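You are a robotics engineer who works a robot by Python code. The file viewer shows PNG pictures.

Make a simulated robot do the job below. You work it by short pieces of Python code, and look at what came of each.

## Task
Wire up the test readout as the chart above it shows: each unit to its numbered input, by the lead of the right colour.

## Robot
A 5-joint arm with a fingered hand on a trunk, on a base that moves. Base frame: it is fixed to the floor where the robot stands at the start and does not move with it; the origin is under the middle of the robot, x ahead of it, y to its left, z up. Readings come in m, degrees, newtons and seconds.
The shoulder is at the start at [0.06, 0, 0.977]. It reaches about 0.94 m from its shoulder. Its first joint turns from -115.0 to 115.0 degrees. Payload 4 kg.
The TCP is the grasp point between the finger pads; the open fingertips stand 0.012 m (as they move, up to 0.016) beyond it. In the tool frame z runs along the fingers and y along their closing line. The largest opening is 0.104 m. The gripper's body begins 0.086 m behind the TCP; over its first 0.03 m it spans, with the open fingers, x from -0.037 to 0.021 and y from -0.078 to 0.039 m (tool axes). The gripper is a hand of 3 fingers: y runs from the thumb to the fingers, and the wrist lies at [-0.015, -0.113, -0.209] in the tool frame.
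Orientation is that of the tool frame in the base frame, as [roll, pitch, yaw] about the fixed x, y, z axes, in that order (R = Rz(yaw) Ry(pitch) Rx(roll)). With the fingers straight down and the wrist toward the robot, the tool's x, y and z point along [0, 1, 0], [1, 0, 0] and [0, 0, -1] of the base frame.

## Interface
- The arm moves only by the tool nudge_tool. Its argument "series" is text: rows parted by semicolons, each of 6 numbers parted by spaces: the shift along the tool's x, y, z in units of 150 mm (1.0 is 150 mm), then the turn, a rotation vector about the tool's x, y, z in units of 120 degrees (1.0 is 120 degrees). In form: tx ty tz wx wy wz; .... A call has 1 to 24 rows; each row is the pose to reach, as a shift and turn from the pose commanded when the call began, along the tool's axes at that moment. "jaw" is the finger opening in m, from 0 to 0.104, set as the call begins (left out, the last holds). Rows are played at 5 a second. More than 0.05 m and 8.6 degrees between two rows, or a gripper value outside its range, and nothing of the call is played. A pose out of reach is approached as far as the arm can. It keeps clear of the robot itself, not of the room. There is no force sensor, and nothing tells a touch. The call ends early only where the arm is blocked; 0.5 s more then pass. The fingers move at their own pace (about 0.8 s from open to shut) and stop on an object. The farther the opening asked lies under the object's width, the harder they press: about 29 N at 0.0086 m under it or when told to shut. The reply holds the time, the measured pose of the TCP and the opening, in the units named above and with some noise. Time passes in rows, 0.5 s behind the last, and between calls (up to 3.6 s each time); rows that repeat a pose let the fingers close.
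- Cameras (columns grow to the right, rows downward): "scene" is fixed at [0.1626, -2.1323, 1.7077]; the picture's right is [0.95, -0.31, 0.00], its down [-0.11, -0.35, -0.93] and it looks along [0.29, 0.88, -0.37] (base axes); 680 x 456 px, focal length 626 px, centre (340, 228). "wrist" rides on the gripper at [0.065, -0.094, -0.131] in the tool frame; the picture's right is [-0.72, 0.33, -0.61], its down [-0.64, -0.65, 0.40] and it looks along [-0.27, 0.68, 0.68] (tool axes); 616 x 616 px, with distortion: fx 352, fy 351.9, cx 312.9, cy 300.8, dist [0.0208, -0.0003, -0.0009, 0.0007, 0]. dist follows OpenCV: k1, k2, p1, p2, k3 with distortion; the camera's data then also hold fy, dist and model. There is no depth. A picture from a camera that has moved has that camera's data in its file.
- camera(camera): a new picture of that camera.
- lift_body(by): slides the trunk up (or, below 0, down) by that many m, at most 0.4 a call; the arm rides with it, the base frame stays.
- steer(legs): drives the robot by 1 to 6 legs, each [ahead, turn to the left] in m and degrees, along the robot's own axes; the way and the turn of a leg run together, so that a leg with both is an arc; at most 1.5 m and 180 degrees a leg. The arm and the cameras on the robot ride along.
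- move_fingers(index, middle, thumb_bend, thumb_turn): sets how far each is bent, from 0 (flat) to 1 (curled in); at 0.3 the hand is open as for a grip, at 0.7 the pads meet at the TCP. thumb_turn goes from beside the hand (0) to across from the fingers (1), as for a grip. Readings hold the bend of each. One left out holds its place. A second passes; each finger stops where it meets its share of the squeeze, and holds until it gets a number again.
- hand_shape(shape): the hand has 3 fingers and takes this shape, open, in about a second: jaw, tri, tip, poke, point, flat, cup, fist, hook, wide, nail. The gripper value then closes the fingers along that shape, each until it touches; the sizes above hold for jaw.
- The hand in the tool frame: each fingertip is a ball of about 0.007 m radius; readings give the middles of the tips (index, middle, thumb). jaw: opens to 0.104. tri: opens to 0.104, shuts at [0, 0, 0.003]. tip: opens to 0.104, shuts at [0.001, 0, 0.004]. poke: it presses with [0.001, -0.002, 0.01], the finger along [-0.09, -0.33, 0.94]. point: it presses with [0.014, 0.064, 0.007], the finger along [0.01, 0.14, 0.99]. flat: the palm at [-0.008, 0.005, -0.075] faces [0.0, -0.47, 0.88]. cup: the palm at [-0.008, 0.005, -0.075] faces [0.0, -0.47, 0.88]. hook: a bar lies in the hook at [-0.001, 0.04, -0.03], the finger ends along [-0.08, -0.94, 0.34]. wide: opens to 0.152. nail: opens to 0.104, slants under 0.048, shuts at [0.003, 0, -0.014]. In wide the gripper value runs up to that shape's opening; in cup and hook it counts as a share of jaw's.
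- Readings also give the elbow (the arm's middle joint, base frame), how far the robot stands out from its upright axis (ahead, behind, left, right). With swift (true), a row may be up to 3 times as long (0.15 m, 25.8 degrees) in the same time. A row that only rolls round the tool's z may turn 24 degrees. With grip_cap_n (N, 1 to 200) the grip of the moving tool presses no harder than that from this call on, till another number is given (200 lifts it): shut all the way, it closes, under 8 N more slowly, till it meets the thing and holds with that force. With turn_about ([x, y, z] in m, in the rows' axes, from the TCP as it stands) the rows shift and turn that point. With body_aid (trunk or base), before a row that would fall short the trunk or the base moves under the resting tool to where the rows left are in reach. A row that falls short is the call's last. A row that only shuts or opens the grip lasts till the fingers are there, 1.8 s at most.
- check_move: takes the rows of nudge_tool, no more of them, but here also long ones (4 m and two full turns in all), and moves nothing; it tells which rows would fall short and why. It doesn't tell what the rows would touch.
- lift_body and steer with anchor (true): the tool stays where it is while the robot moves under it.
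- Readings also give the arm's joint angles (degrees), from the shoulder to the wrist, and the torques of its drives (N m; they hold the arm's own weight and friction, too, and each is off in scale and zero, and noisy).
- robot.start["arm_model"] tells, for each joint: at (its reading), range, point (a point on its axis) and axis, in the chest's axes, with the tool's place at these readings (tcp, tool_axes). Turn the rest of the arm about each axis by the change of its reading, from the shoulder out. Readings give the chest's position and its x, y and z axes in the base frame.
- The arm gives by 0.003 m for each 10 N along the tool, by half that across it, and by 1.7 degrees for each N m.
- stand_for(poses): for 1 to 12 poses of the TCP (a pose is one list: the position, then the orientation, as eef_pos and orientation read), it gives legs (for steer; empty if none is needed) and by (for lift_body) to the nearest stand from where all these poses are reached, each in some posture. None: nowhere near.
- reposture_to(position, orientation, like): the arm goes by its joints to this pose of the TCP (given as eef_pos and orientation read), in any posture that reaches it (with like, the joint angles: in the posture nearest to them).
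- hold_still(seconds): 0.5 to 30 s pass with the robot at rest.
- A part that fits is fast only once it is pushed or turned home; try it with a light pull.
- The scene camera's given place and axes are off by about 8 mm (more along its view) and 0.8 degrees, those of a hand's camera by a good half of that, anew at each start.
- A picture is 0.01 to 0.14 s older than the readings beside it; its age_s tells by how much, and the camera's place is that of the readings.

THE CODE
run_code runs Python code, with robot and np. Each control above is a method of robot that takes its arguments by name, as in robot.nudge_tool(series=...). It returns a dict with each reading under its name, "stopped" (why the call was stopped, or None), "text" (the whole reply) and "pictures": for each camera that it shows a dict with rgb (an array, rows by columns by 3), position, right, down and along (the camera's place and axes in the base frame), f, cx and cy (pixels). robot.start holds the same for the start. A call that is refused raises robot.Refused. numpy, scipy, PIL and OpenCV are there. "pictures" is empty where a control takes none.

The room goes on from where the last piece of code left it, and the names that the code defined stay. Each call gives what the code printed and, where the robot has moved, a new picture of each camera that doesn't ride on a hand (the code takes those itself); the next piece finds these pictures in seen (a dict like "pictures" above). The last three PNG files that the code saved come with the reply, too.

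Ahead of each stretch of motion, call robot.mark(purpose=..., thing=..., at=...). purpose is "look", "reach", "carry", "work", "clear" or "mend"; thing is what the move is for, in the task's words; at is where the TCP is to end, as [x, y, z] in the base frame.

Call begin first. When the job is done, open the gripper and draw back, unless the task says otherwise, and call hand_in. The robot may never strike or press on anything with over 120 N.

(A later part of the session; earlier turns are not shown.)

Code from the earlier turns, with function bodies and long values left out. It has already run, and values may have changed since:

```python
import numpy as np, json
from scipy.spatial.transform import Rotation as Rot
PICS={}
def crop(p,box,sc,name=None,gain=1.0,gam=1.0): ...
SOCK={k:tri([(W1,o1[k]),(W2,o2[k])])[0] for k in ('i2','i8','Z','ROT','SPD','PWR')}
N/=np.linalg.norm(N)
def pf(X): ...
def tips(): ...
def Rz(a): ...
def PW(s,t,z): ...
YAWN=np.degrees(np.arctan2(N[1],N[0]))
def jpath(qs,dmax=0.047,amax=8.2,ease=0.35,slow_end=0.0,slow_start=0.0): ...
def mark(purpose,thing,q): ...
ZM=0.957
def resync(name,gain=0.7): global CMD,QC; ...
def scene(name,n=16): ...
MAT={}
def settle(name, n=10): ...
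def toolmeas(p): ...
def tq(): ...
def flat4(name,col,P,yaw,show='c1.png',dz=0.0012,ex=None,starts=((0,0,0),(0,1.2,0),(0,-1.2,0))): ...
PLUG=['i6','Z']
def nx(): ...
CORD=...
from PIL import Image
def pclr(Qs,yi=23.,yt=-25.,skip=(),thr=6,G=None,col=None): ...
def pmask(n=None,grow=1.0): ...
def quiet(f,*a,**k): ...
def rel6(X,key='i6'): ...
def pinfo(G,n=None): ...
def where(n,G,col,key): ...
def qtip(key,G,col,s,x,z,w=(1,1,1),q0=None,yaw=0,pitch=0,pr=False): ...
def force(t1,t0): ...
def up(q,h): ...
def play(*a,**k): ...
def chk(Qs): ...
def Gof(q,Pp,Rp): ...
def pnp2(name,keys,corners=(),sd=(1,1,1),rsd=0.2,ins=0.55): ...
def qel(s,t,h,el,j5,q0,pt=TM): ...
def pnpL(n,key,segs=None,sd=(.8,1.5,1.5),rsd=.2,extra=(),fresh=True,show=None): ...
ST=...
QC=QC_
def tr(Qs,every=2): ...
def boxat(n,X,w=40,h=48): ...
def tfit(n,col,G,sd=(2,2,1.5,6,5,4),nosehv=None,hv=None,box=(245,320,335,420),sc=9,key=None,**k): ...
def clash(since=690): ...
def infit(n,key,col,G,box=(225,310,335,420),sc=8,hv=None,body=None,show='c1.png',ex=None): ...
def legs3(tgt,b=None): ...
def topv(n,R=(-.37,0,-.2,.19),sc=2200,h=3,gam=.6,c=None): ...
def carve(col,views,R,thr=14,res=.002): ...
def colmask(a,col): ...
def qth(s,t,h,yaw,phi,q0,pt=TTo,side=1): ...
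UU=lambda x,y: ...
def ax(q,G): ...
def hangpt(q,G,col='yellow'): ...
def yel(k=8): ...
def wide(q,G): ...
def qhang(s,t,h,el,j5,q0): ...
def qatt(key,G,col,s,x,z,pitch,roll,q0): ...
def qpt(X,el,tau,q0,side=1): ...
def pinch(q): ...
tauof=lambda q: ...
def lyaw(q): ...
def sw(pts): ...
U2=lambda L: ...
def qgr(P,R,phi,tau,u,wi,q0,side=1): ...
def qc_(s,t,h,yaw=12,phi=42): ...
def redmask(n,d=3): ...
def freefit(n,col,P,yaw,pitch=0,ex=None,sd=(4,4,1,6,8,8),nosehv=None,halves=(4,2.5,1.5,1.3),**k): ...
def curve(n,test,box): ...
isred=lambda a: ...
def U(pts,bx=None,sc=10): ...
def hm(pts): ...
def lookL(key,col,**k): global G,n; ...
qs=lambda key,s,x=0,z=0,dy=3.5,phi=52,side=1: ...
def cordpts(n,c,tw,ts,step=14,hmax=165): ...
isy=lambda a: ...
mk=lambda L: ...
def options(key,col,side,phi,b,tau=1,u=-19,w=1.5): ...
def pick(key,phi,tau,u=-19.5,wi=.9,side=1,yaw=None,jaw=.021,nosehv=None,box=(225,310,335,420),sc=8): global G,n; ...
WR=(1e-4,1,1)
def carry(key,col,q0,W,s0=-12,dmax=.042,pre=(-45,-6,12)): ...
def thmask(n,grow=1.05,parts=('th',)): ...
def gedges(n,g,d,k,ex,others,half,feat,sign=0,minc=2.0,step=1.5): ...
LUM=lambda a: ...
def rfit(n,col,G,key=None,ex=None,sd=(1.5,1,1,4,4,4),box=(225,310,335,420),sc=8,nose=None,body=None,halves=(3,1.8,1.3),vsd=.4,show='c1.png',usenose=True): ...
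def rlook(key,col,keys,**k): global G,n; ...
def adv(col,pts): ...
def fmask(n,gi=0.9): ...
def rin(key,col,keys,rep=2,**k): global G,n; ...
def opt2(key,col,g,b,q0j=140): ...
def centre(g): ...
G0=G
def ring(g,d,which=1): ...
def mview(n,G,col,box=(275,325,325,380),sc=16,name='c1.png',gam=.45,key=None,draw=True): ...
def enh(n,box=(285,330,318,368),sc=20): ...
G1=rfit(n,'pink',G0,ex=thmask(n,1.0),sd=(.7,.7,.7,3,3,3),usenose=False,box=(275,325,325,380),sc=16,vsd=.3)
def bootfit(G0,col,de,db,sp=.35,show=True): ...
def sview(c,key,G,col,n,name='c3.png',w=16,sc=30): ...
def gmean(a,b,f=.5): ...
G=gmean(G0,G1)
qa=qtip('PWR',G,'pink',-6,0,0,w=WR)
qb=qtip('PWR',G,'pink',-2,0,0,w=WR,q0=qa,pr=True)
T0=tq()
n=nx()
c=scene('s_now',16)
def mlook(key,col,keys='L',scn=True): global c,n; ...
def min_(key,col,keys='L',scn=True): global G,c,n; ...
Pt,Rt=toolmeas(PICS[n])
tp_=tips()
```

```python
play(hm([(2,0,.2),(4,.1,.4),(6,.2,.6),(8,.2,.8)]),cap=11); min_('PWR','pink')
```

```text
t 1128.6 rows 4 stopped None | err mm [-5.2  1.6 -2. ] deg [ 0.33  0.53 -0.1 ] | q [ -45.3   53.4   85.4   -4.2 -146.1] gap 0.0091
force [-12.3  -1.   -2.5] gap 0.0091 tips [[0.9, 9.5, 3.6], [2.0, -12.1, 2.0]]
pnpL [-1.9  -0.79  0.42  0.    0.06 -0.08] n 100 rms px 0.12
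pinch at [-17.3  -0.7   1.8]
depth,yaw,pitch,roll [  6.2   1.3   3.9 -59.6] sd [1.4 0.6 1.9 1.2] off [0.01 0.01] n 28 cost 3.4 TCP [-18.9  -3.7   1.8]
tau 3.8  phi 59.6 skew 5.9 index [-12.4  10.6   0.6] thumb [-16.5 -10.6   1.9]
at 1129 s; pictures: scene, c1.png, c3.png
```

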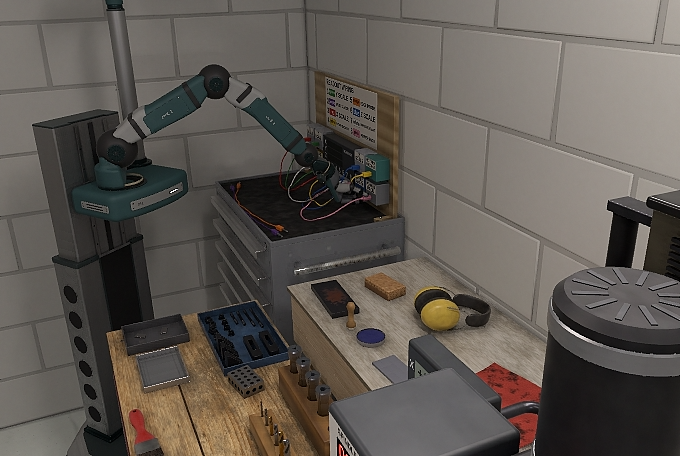

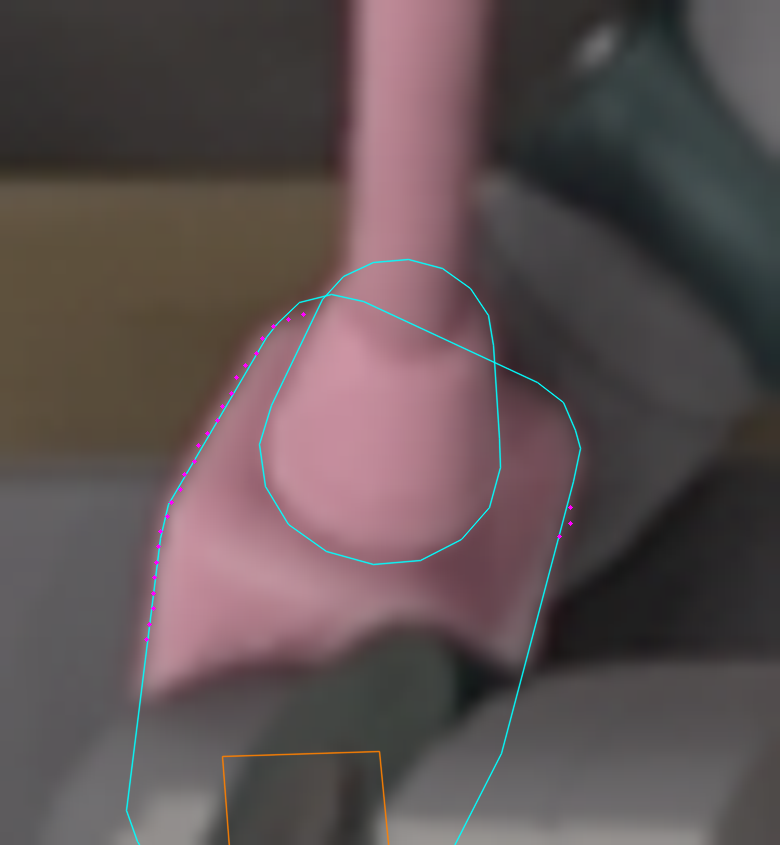

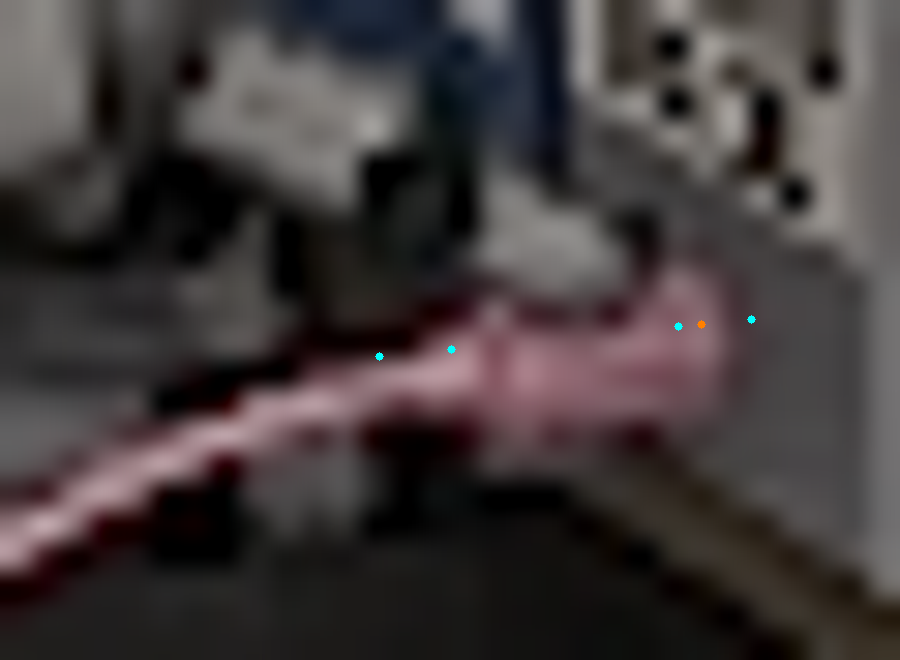

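```python
play(hm([(3,0,0),(3,0,0),(-2,0,-.6),(-6,-.3,-1.4),(-9,-.6,-1.8),(-10.5,-.6,-2)])); min_('PWR','pink')
```

```text
t 1130.2 rows 6 stopped None | err mm [4.1 2.  0.7] deg [ 0.2  -0.09 -0.05] | q [ -45.3   52.9   86.6   -5.6 -146.3] gap 0.0082
settled after 3
force [ 6.6  0.1 -1.4] gap 0.0082 tips [[0.2, 10.4, 4.6], [0.3, -12.3, 3.5]]
pnpL [-1.17 -1.09  1.37  0.01  0.06 -0.04] n 102 rms px 0.11
pinch at [-15.8  -0.8   1.9]
depth,yaw,pitch,roll [  5.8   1.4   5.6 -64.4] sd [1.4 0.6 1.8 1.1] off [-0.01  0.02] n 32 cost 3.1 TCP [-19.1  -3.3   1.9]
tau -0.9  phi 60.7 skew 7.9 index [-10.5  11.4   1.2] thumb [-14.6 -10.9   1.3]
at 1130 s; pictures: scene, c1.png, c3.png
```

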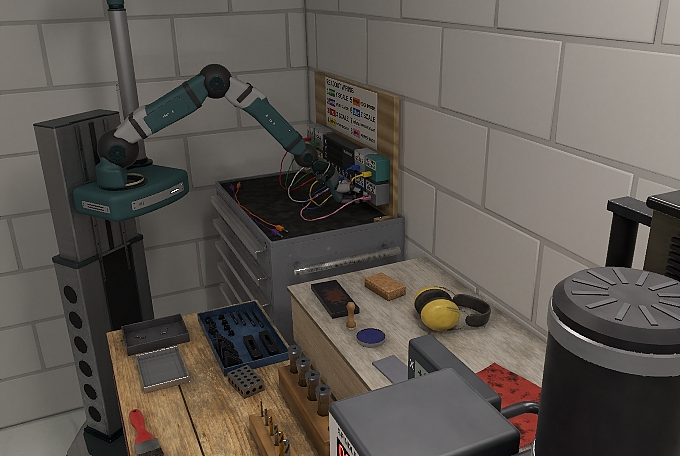

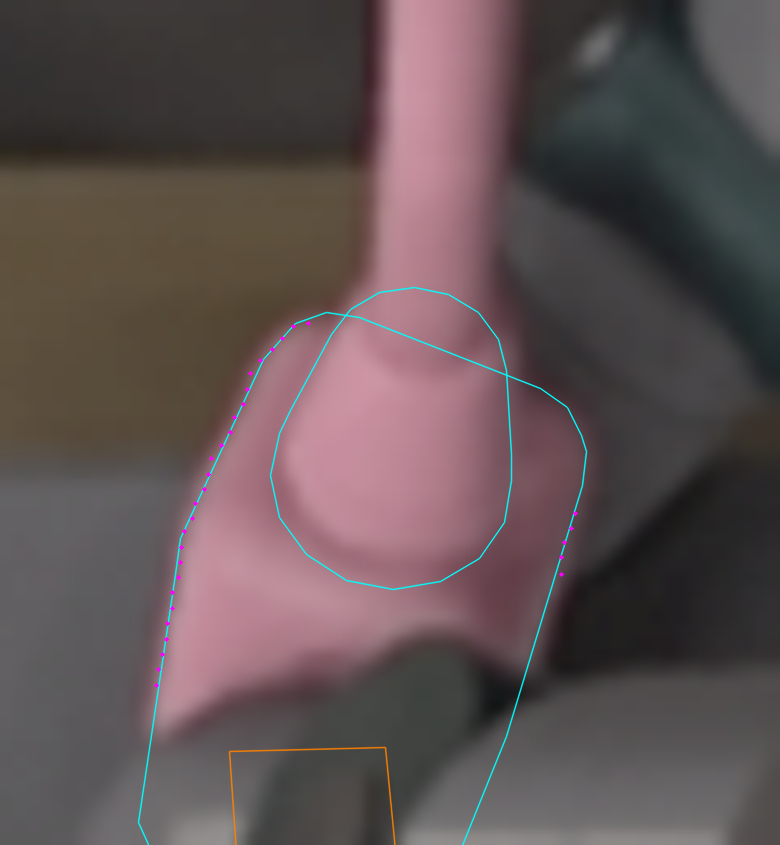

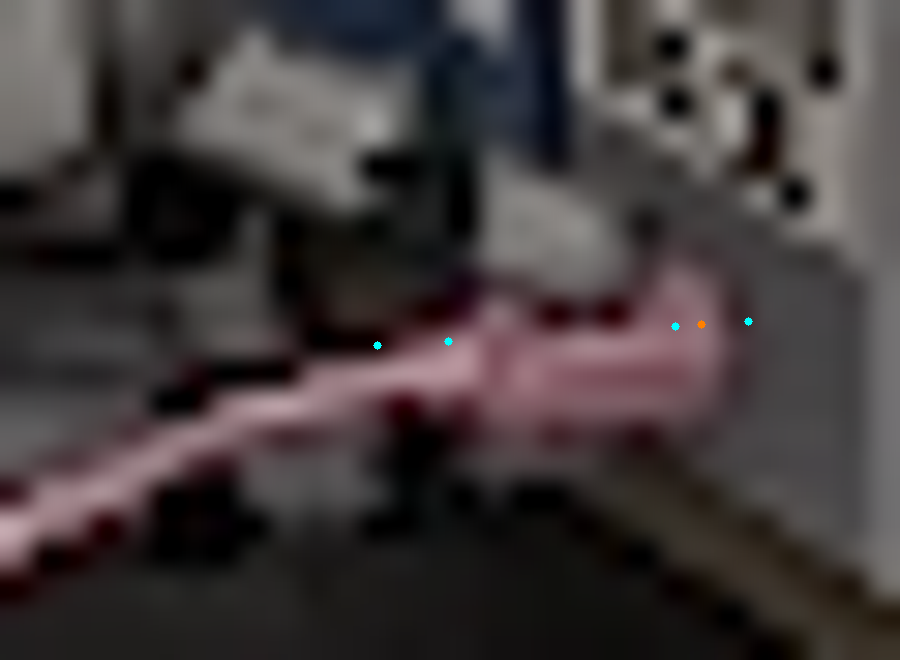

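```python
mark('clear','pink lead in the power pack',hm([(-165,-5,55)])[0])
play(hm([(3.5,0,.5)]),jaw=.02,cap=5); play([QC]); PLUG.append('PWR')
Qs=hm([(-7,-3,2),(-24,-11,7),(-58,-17,14),(-102,-14,25),(-145,-8,48)]); print(pclr(Qs,17,-18,thr=2))
play(Qs)
P_,y_=MAT['orangeL']
qP=qgr(P_,Rz(y_),48,0,-5,1.5,[-89,50,122,-50,65]); pinfo(Gof(qP,P_,Rz(y_))); print(qP.round(0),pclr([qP],15,-16,thr=3,skip=('orangeL',)))
qH=up(qP,22); qA=qel(-.24,-.33,195,45,-95,QC); qB=qel(-.30,-.12,190,42,5,qA); qC_=qel(-.335,.06,90,36,60,qP)
Qs=jpath([QC,qA,qB,qC_,qH],slow_end=.012); print(len(Qs),pclr(Qs,17,-18,thr=8)); print(chk(Qs[:12])[:40]); tr(Qs,4)
```

```text
t 1130.9 rows 1 stopped None | err mm [0.3 0.2 0.6] deg [ 0.2   0.05 -0.06] | q [ -45.2   53.1   86.3   -5.3 -146.3] gap 0.0195
t 1131.6 rows 1 stopped None | err mm [0.4 0.2 0.3] deg [ 0.27  0.07 -0.09] | q [ -45.2   53.1   86.3   -5.3 -146.3] gap 0.0191
[(-5.7, 'idx3', '~yellow', 2), (-5.5, 'th2', '~yellow', 2), (-3.0, 'idx2', '~yellow', 3), (-3.0, 'th3', '~yellow', 1), (-2.4, 'palmI', '~yellow', 2), (-1.5, 'idx1', '~yellow', 3), (1.0, 'idx1', 'in PWR', 0)]
t 1133.3 rows 5 stopped None | err mm [1.8 1.3 0.3] deg [0.33 0.11 0.02] | q [ -43.9   31.1  120.3  -17.3 -147.1] gap 0.0206
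tau 0.0  phi 48.0 skew 11.8 index [ -1.3 -17.    1.5] thumb [-9.8 17.3  2.3]
[-90.  49. 121. -49.  62.] [(-4.1, 'th1', 'purpleL', 0), (-1.9, 'th2', 'purpleL', 0), (1.1, 'th1', 'mat', 0), (1.7, 'idx1', 'mat', 0)]
27 []
every row is in reach
fingertips at the 
[ -44.   29.  122.  -16. -143.] [-0.171 -0.39   0.131] cam [-0.322 -0.414  0.214]
[ -48.   12.  129.   -6. -108.] [-0.227 -0.347  0.194] cam [-0.386 -0.347  0.263]
[-53.   7. 133.  -6. -73.] [-0.26  -0.29   0.191] cam [-0.417 -0.265  0.262]
[-60.   5. 136.  -7. -36.] [-0.283 -0.218  0.186] cam [-0.428 -0.177  0.272]
[-68.   3. 138.  -9.   1.] [-0.299 -0.131  0.192] cam [-0.427 -0.095  0.304]
[-79.  13. 137. -23.  39.] [-0.305 -0.017  0.17 ] cam [-0.418 -0.016  0.302]
[-89.  40. 129. -45.  61.] [-0.319  0.092  0.052] cam [-0.417  0.057  0.191]
[-90.  46. 123. -46.  62.] [-0.301  0.111  0.034] cam [-0.402  0.072  0.169]
at 1133 s; pictures: scene
```

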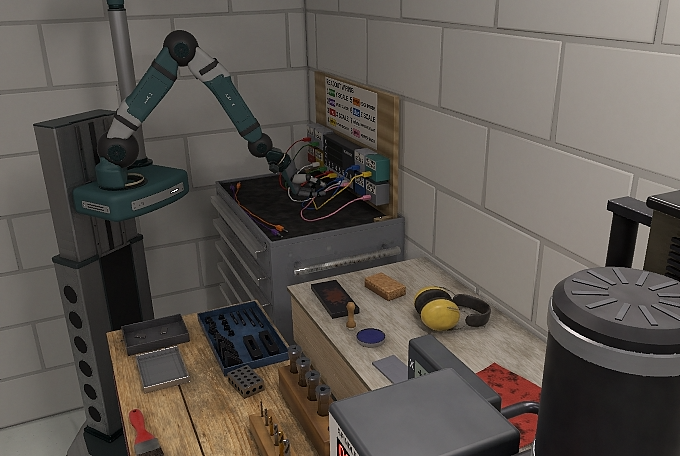

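```python
n=nx(); settle(n); crop(PICS[n],(0,0,616,616),1.6,'c2.png',gam=.6)
c=scene('s_now',8); crop(dict(rgb=c['rgb']),(225,130,400,250),6,'c3.png',gam=.7)
pnpL(n,'PWR',sd=(1,1.5,1.5)); Pt,Rt=toolmeas(PICS[n]); g=(Rt.T@(SOCK['PWR']-Pt),Rt.T@Rz(YAWN)@Rot.from_euler('x',-62,degrees=True).as_matrix())
try: g=infit(n,'PWR','pink',g,ex=pmask(n),box=boxat(n,SOCK['PWR']-N*.012,35,35),sc=11)
except Exception as e_: print(e_)
```

```text
settled after 2
pnpL [-0.81 -0.27  0.57  0.07  0.03 -0.06] n 138 rms px 0.14
depth,yaw,pitch,roll [  9.3   0.3   0.1 -63.6] sd [0.9 0.7 2.  2.9] off [-0.05 -0.01] n 27 cost 2.1 TCP [-162.9  -12.4   49.9]
tau 0.6  phi 58.4 skew 2.5 index [-159.1  -22.    31.8] thumb [-161.8  -57.2   33.2]
at 1133 s; pictures: c2.png, c3.png, c1.png
```

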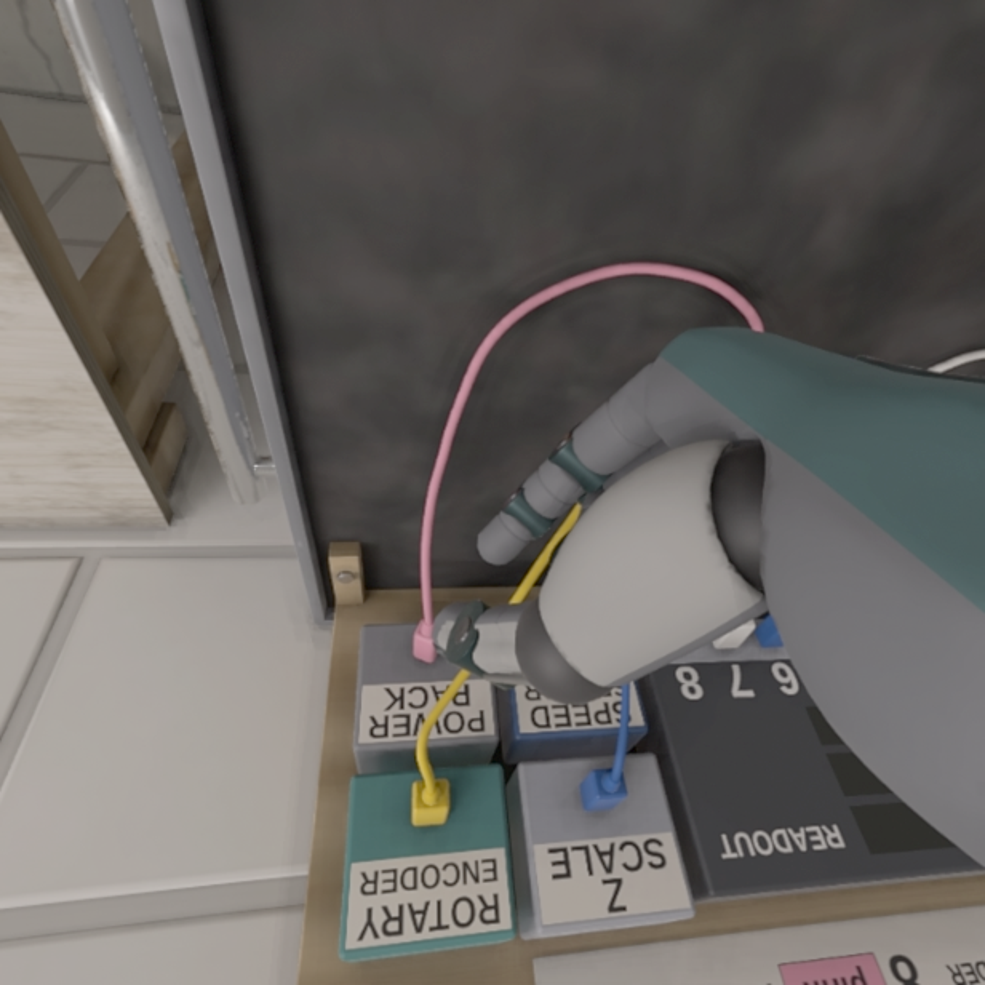

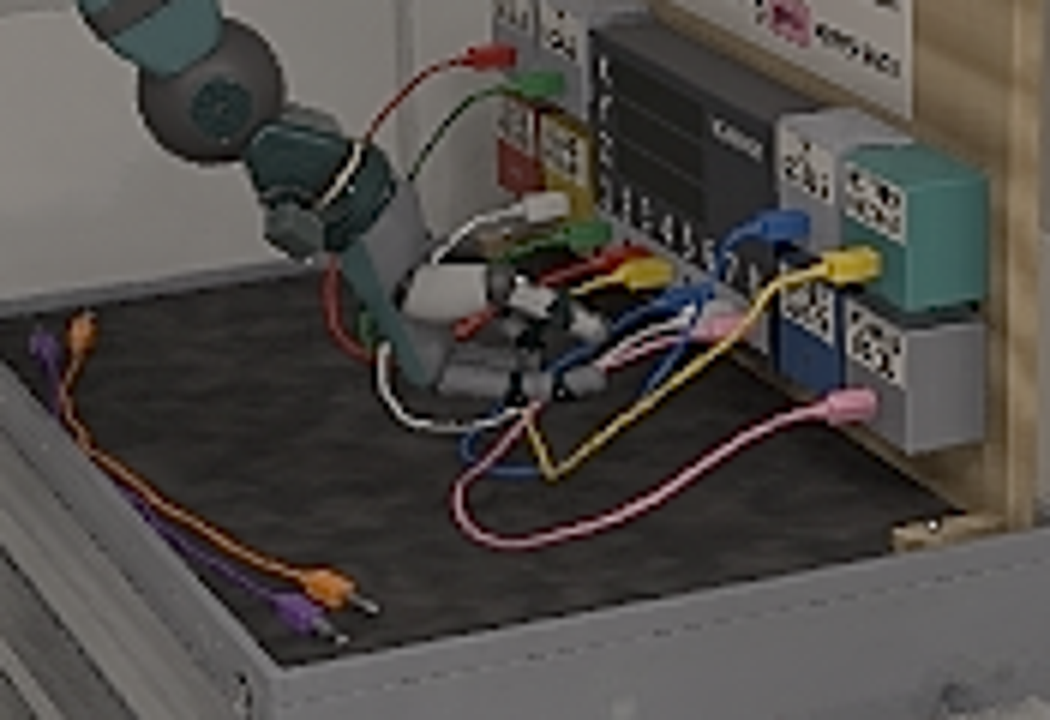

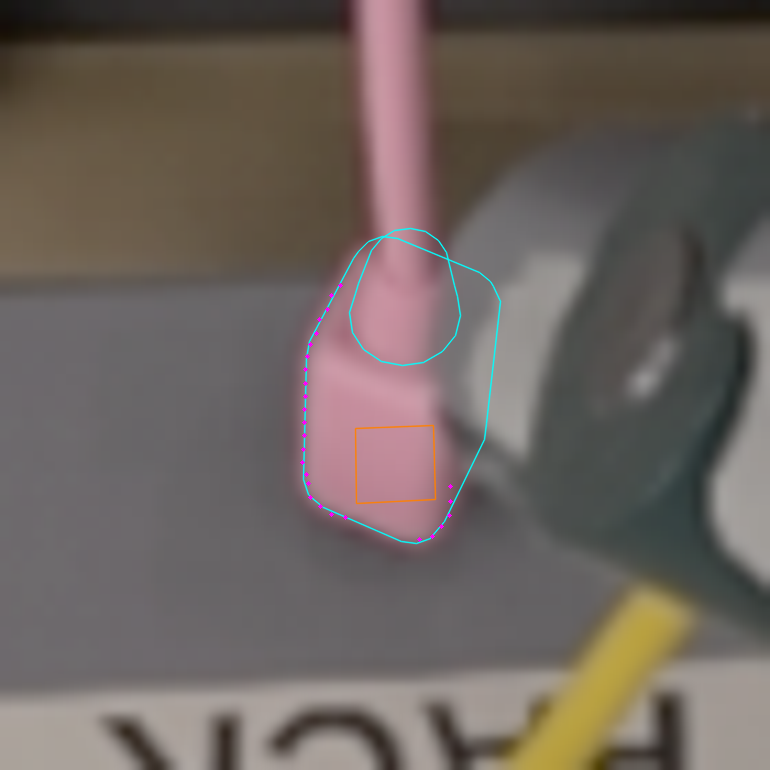

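```python
CORD['pink']=mk([(-.037,-.252,.07),(-.07,-.245,.063),(-.11,-.23,.048),(-.16,-.225,.025),(-.21,-.26,.006),(-.23,-.31,.003),(-.21,-.365,.005),(-.16,-.395,.025),(-.1,-.405,.052),(-.037,-.405,.07)])
qC_=qel(-.335,.035,75,38,61,qP); Qs=jpath([QC,qA,qB,qC_]); print(len(Qs),pclr(Qs,17,-18,thr=8))
mark('reach','orange lead, left plug',qP); play(Qs,jaw=.02,cap=6.5)
n=nx(); settle(n); Image.fromarray(topv(n,R=(-.38,-.22,0,.2),sc=5000,h=7)).save('c2.png')
for key in ('orangeL','purpleL'): print(key,end=' '); _,MAT[key]=flat4(n,key[:-1],*MAT[key],ex=pmask(n),show='c1.png' if key=='orangeL' else 'c3.png',starts=((0,0,0),))
```

```text
24 []
t 1138.5 rows 24 stopped None | err mm [0.1 0.4 4.1] deg [ 0.17 -0.12  0.15] | q [-85.1  30.  137.8 -40.1  61. ] gap 0.0206
settled after 3
orangeL flat [-0.2988  0.1198] yaw 69.6 moved [ 1.4 -0.2] 0.1 rms 11.6
theta 156.4 nose down 38.1 left side down -29.6 front XHD [ 16.7 -55.  104.4] index [-89.2 -13.1  69.7] thumb [-94.7  21.7  72.8]
purpleL flat [-0.3305  0.1031] yaw 81.4 moved [ 1.  -0.3] 0.0 rms 10.7
theta 145.8 nose down 30.2 left side down -37.5 front XHD [ -1.5 -67.5  76.1] index [-68.8 -23.5  69.7] thumb [-67.   11.6  72.8]
at 1138 s; pictures: scene, c2.png, c1.png, c3.png
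```

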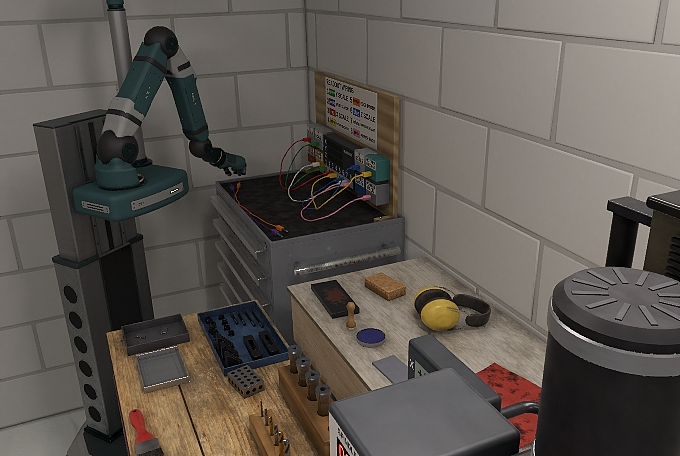

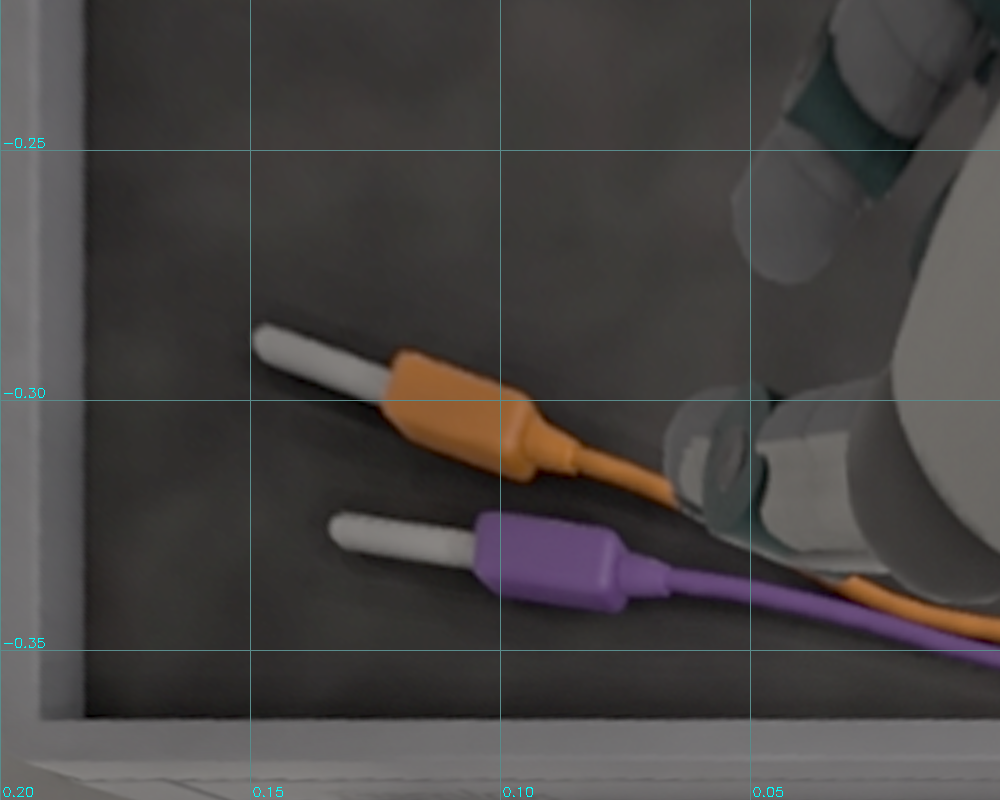

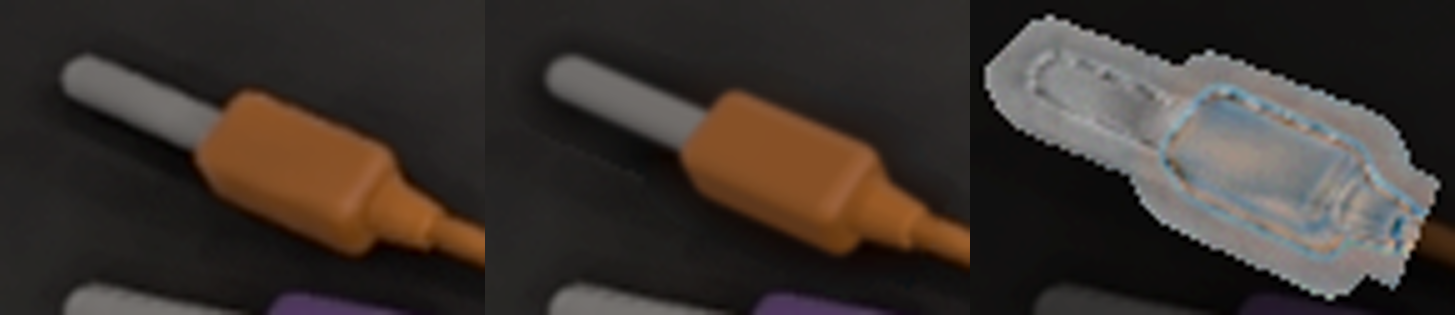

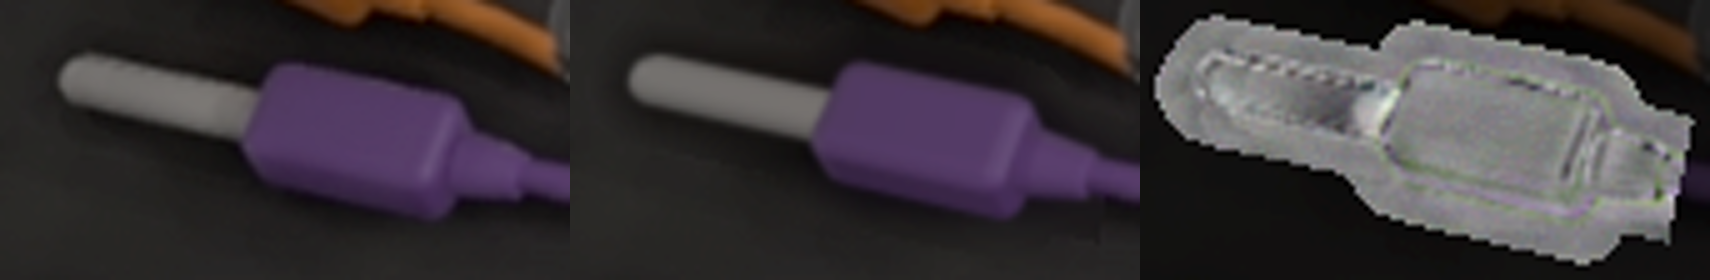

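```python
TTs=np.array([.0003,-.0185,.003]); resync(n,1)
W=[(-.315,.124,30,76,50),(-.3148,.1245,17,76,50),(-.3146,.125,10,76,50),(-.3085,.1215,9.5,76,51),(-.302,.117,9.5,76,52),(-.3035,.113,9.5,76,54),(-.3075,.108,9.5,76,56)]
Qs=[];q=qP
for s_,t_,h_,y_,ph in W: q=qth(s_,t_,h_,y_,ph,q,pt=TTs); Qs.append(q)
print(pclr(Qs,17,-18.5,thr=3,skip=('orangeL',)),pclr(Qs[:3],17,-18.5,thr=2))
```

```text
[-90.3  45.5 120.7 -39.   71.7] tau 9.4 index [-0.2769  0.1152  0.0225] thumb [-0.3184  0.1252  0.0303]
[-90.3  47.6 119.8 -40.2  71.7] tau 9.5 index [-0.2767  0.1157  0.0095] thumb [-0.3182  0.1257  0.0173]
[-90.3  48.8 119.2 -40.7  71.8] tau 9.5 index [-0.2765  0.1162  0.0025] thumb [-0.318   0.1262  0.0103]
[-89.7  49.7 119.1 -43.4  70.9] tau 7.8 index [-0.2702  0.1126  0.0032] thumb [-0.3119  0.1227  0.0097]
[-89.   50.6 119.1 -46.3  69.8] tau 5.8 index [-0.2635  0.1081  0.0046] thumb [-0.3054  0.1182  0.0096]
[-88.7  51.7 120.2 -51.2  69.7] tau 3.9 index [-0.2649  0.1041  0.0059] thumb [-0.3069  0.1142  0.0095]
[-88.5  52.8 121.6 -56.6  69.5] tau 1.9 index [-0.2688  0.0991  0.0073] thumb [-0.3109  0.1092  0.0094]
[(-3.8, 'idx1', 'mat', 2), (-3.4, 'th1', 'purpleL', 2), (-1.3, 'th2', 'purpleL', 2), (0.8, 'th1', 'mat', 3)] [(-3.8, 'idx1', 'mat', 2), (-3.4, 'th1', 'purpleL', 2), (-1.7, 'mid2', 'orangeL', 2), (-1.3, 'th2', 'purpleL', 2), (-0.1, 'mid1', 'orangeL', 2), (1.3, 'th1', 'mat', 2)]
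at 1138 s; pictures: none, as the robot has not moved
```

```python
W=[(-.3145,.124,30,82,50),(-.3143,.1245,17,82,50),(-.314,.125,10,82,50),(-.308,.1215,9.5,81,51),(-.302,.117,9.5,80,52),(-.3035,.113,9.5,78,54),(-.3075,.108,9.5,76.5,56)]
Qs=[];q=qP
for s_,t_,h_,y_,ph in W: q=quiet(qth,s_,t_,h_,y_,ph,q,pt=TTs); Qs.append(q)
print([round(tauof(q),1) for q in Qs],pclr(Qs,17,-18.5,thr=3,skip=('orangeL',)),pclr(Qs[:3],17,-18.5,thr=2))
play(jpath([QC,Qs[0]],dmax=.035)+Qs[1:])
n=nx(); settle(n); print(tips().round(4)); Image.fromarray(topv(n,R=(-.36,-.24,.04,.18),sc=6500,h=7)).save('c2.png')
_,MAT['orangeL']=flat4(n,'orange',PW(-.2855,.1165,ZM+.0072),YAWN+66,ex=pmask(n),show='c1.png')
```

```text
[np.float64(-2.9), np.float64(-2.8), np.float64(-2.7), np.float64(-3.0), np.float64(-3.4), np.float64(-0.9), np.float64(0.6)] [(-3.4, 'th1', 'purpleL', 2), (-2.2, 'th2', 'purpleL', 2), (0.8, 'th1', 'mat', 3), (1.2, 'idx1', 'mat', 6)] [(-3.4, 'th1', 'purpleL', 2), (-2.2, 'th2', 'purpleL', 2), (1.1, 'mid2', 'orangeL', 2), (1.3, 'th1', 'mat', 2), (1.8, 'th1', 'orangeL', 2)]
t 1141.3 rows 11 stopped None | err mm [-1.7 -0.7  1.4] deg [0.33 0.02 0.05] | q [-88.7  52.9 121.9 -58.1  68.7] gap 0.0181
[[ 0.      0.0168  0.0038]
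 [-0.009  -0.0037 -0.0484]
 [ 0.0002 -0.0164  0.0032]]
flat [-0.2875  0.1138] yaw 61.1 moved [-3.3  0.7] -4.9 rms 12.7
theta 153.4 nose down 53.0 left side down -23.5 front XHD [ 3.9 -7.6 11.3] index [ -5.7 -18.3   2. ] thumb [-14.8  13.6   2.9]
at 1141 s; pictures: scene, c2.png, c1.png
```

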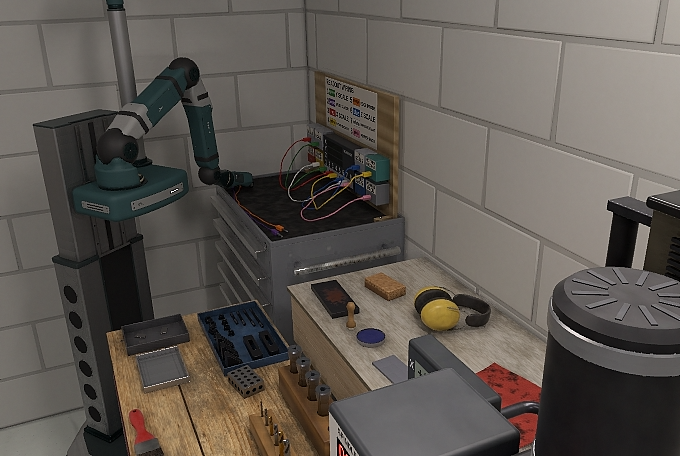

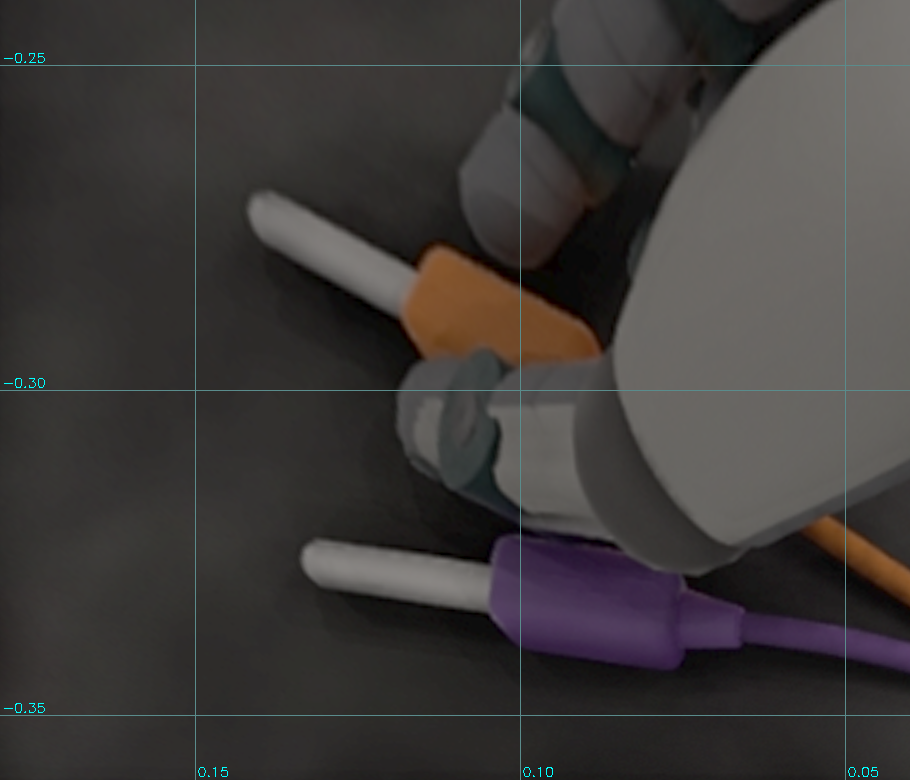

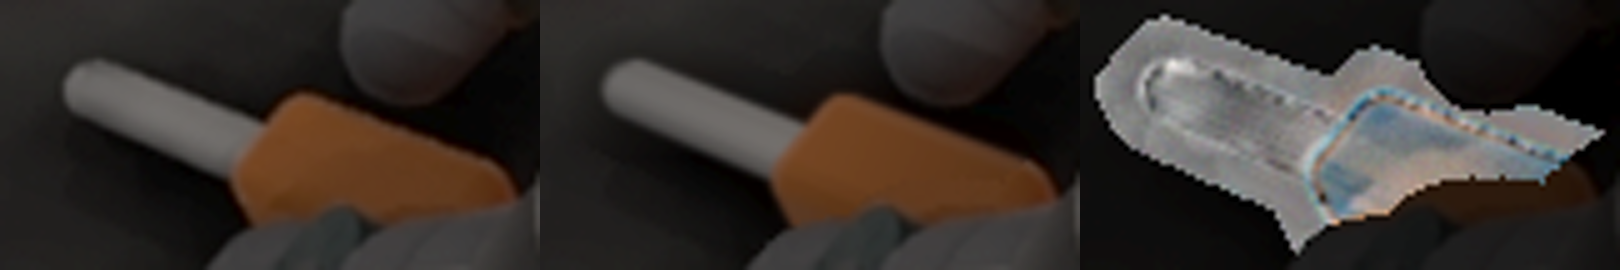

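```python
n=nx(); settle(n); print(n)
crop(PICS[n],(150,220,450,520),3,gam=.6).save('c1.png')
resync(n,1)
P_,y_=MAT['orangeL']
G0,(P2,y2)=flat4(n,'orange',P_,y_,ex=pmask(n),show='c2.png')
print(pf(P2),y2-YAWN)
pinfo(G0,n)
for ph in (56,):
  for u in (-20,-21.5):
    qP=qgr(P2,Rz(y2),ph,1.5,u,.3,QC); g=Gof(qP,P2,Rz(y2)); print(qP.round(1)); pinfo(g); print([c_[:3] for c_ in pclr([qP],17,-18,thr=4,skip=('orangeL',))])
```

```text
w561
flat [-0.2875  0.1138] yaw 61.1 moved [-0.  0.] -0.0 rms 12.6
theta 153.4 nose down 53.0 left side down -23.5 front XHD [ 3.9 -7.6 11.2] index [ -5.6 -18.3   2. ] thumb [-14.8  13.6   2.9]
[-0.2875  0.1138  0.9673] 61.10300203614816
tau 0.7  phi 56.1 skew 15.4 index [ -5.6 -18.3   2. ] thumb [-14.8  13.6   2.9]
[-88.3  52.9 123.4 -59.1  69.4]
tau 1.5  phi 56.0 skew 14.7 index [-15.4 -16.8   0.2] thumb [-24.2  15.2   1.5]
[(-2.9, 'th2', 'purpleL'), (-1.4, 'th1', 'purpleL'), (0.4, 'idx1', 'mat'), (0.6, 'th1', 'mat')]
[-88.2  52.8 123.7 -59.3  69.4]
tau 1.5  phi 56.0 skew 14.6 index [-16.9 -16.8   0.2] thumb [-25.7  15.2   1.5]
[(-3.2, 'th2', 'purpleL'), (-1.8, 'th1', 'purpleL'), (0.4, 'idx1', 'mat'), (0.6, 'th1', 'mat')]
at 1141 s; pictures: c1.png, c2.png
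```

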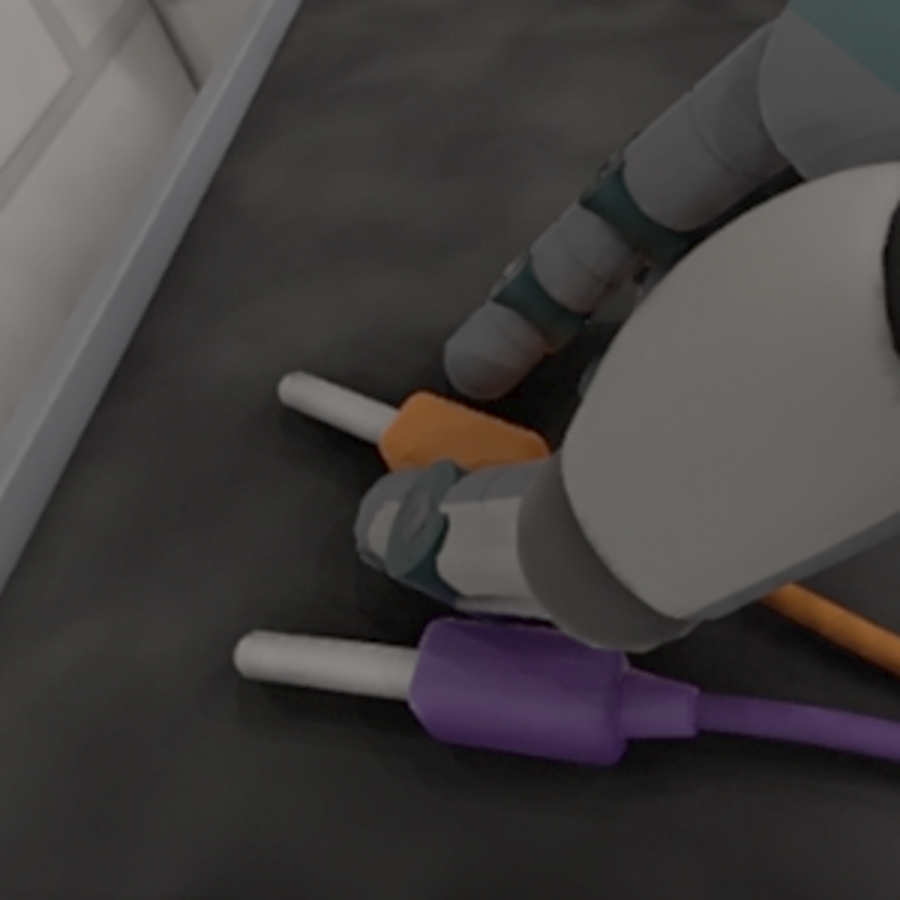

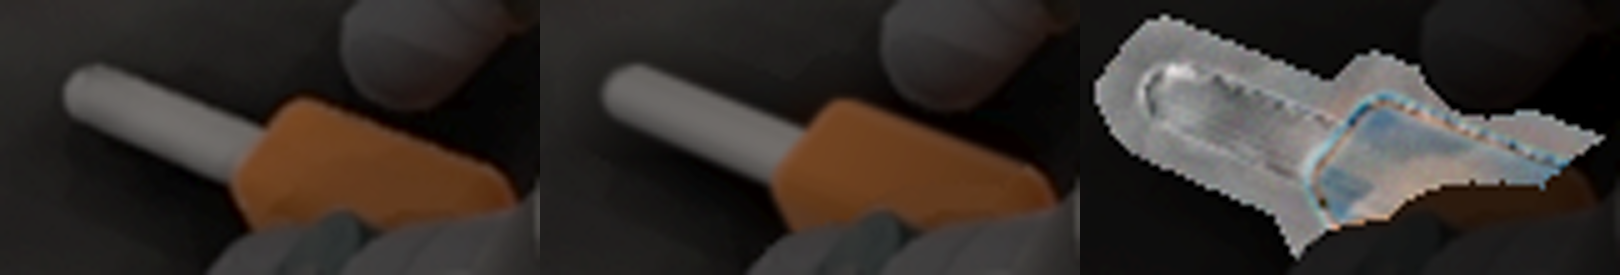

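```python
MAT['orangeL']=(P2,y2)
Pg=P2+Rz(y2)@[0,-.0007,0]
qP=qgr(Pg,Rz(y2),56,1.5,-20,.6,QC); g=Gof(qP,P2,Rz(y2)); pinfo(g)
qh=qgr(Pg,Rz(y2),56,1.2,-15,1.5,QC)
mark('reach','orange lead, left plug',qP)
play([qh,qP],jaw=.018,cap=6.5); play([qP],jaw=0,cap=6.5)
n=nx(); settle(n); print('gap',ST['finger_gap']); G=tfit(n,'orange',g,sd=(2,2,1,4,4,6),box=(225,310,335,420),sc=8)
crop(PICS[n],(150,220,450,520),3,gam=.6).save('c3.png')
```

```text
tau 1.5  phi 56.0 skew 14.7 index [-15.4 -17.5   0.5] thumb [-24.2  14.5   1.8]
t 1142.1 rows 2 stopped None | err mm [0.5 0.6 1.1] deg [0.1  0.03 0.04] | q [-88.3  52.6 123.3 -58.8  69.5] gap 0.02
t 1142.8 rows 1 stopped None | err mm [ 0.1 -0.4  0.4] deg [-0.    0.17  0.07] | q [-88.3  52.6 123.4 -58.7  69.5] gap 0.0181
gap 0.0181
tfit [-0.8 -1.   0.8 -0.3 -1.   4.8 -0. ] sd [0.5 0.3 0.6 2.1 1.9 1.  0.1] n 42 0 rms px 0.16
tau 1.9  phi 55.1 skew 9.8 index [-17.4 -12.2   0.6] thumb [-21.6  11.5   2.4]
at 1143 s; pictures: scene, c1.png, c3.png
```

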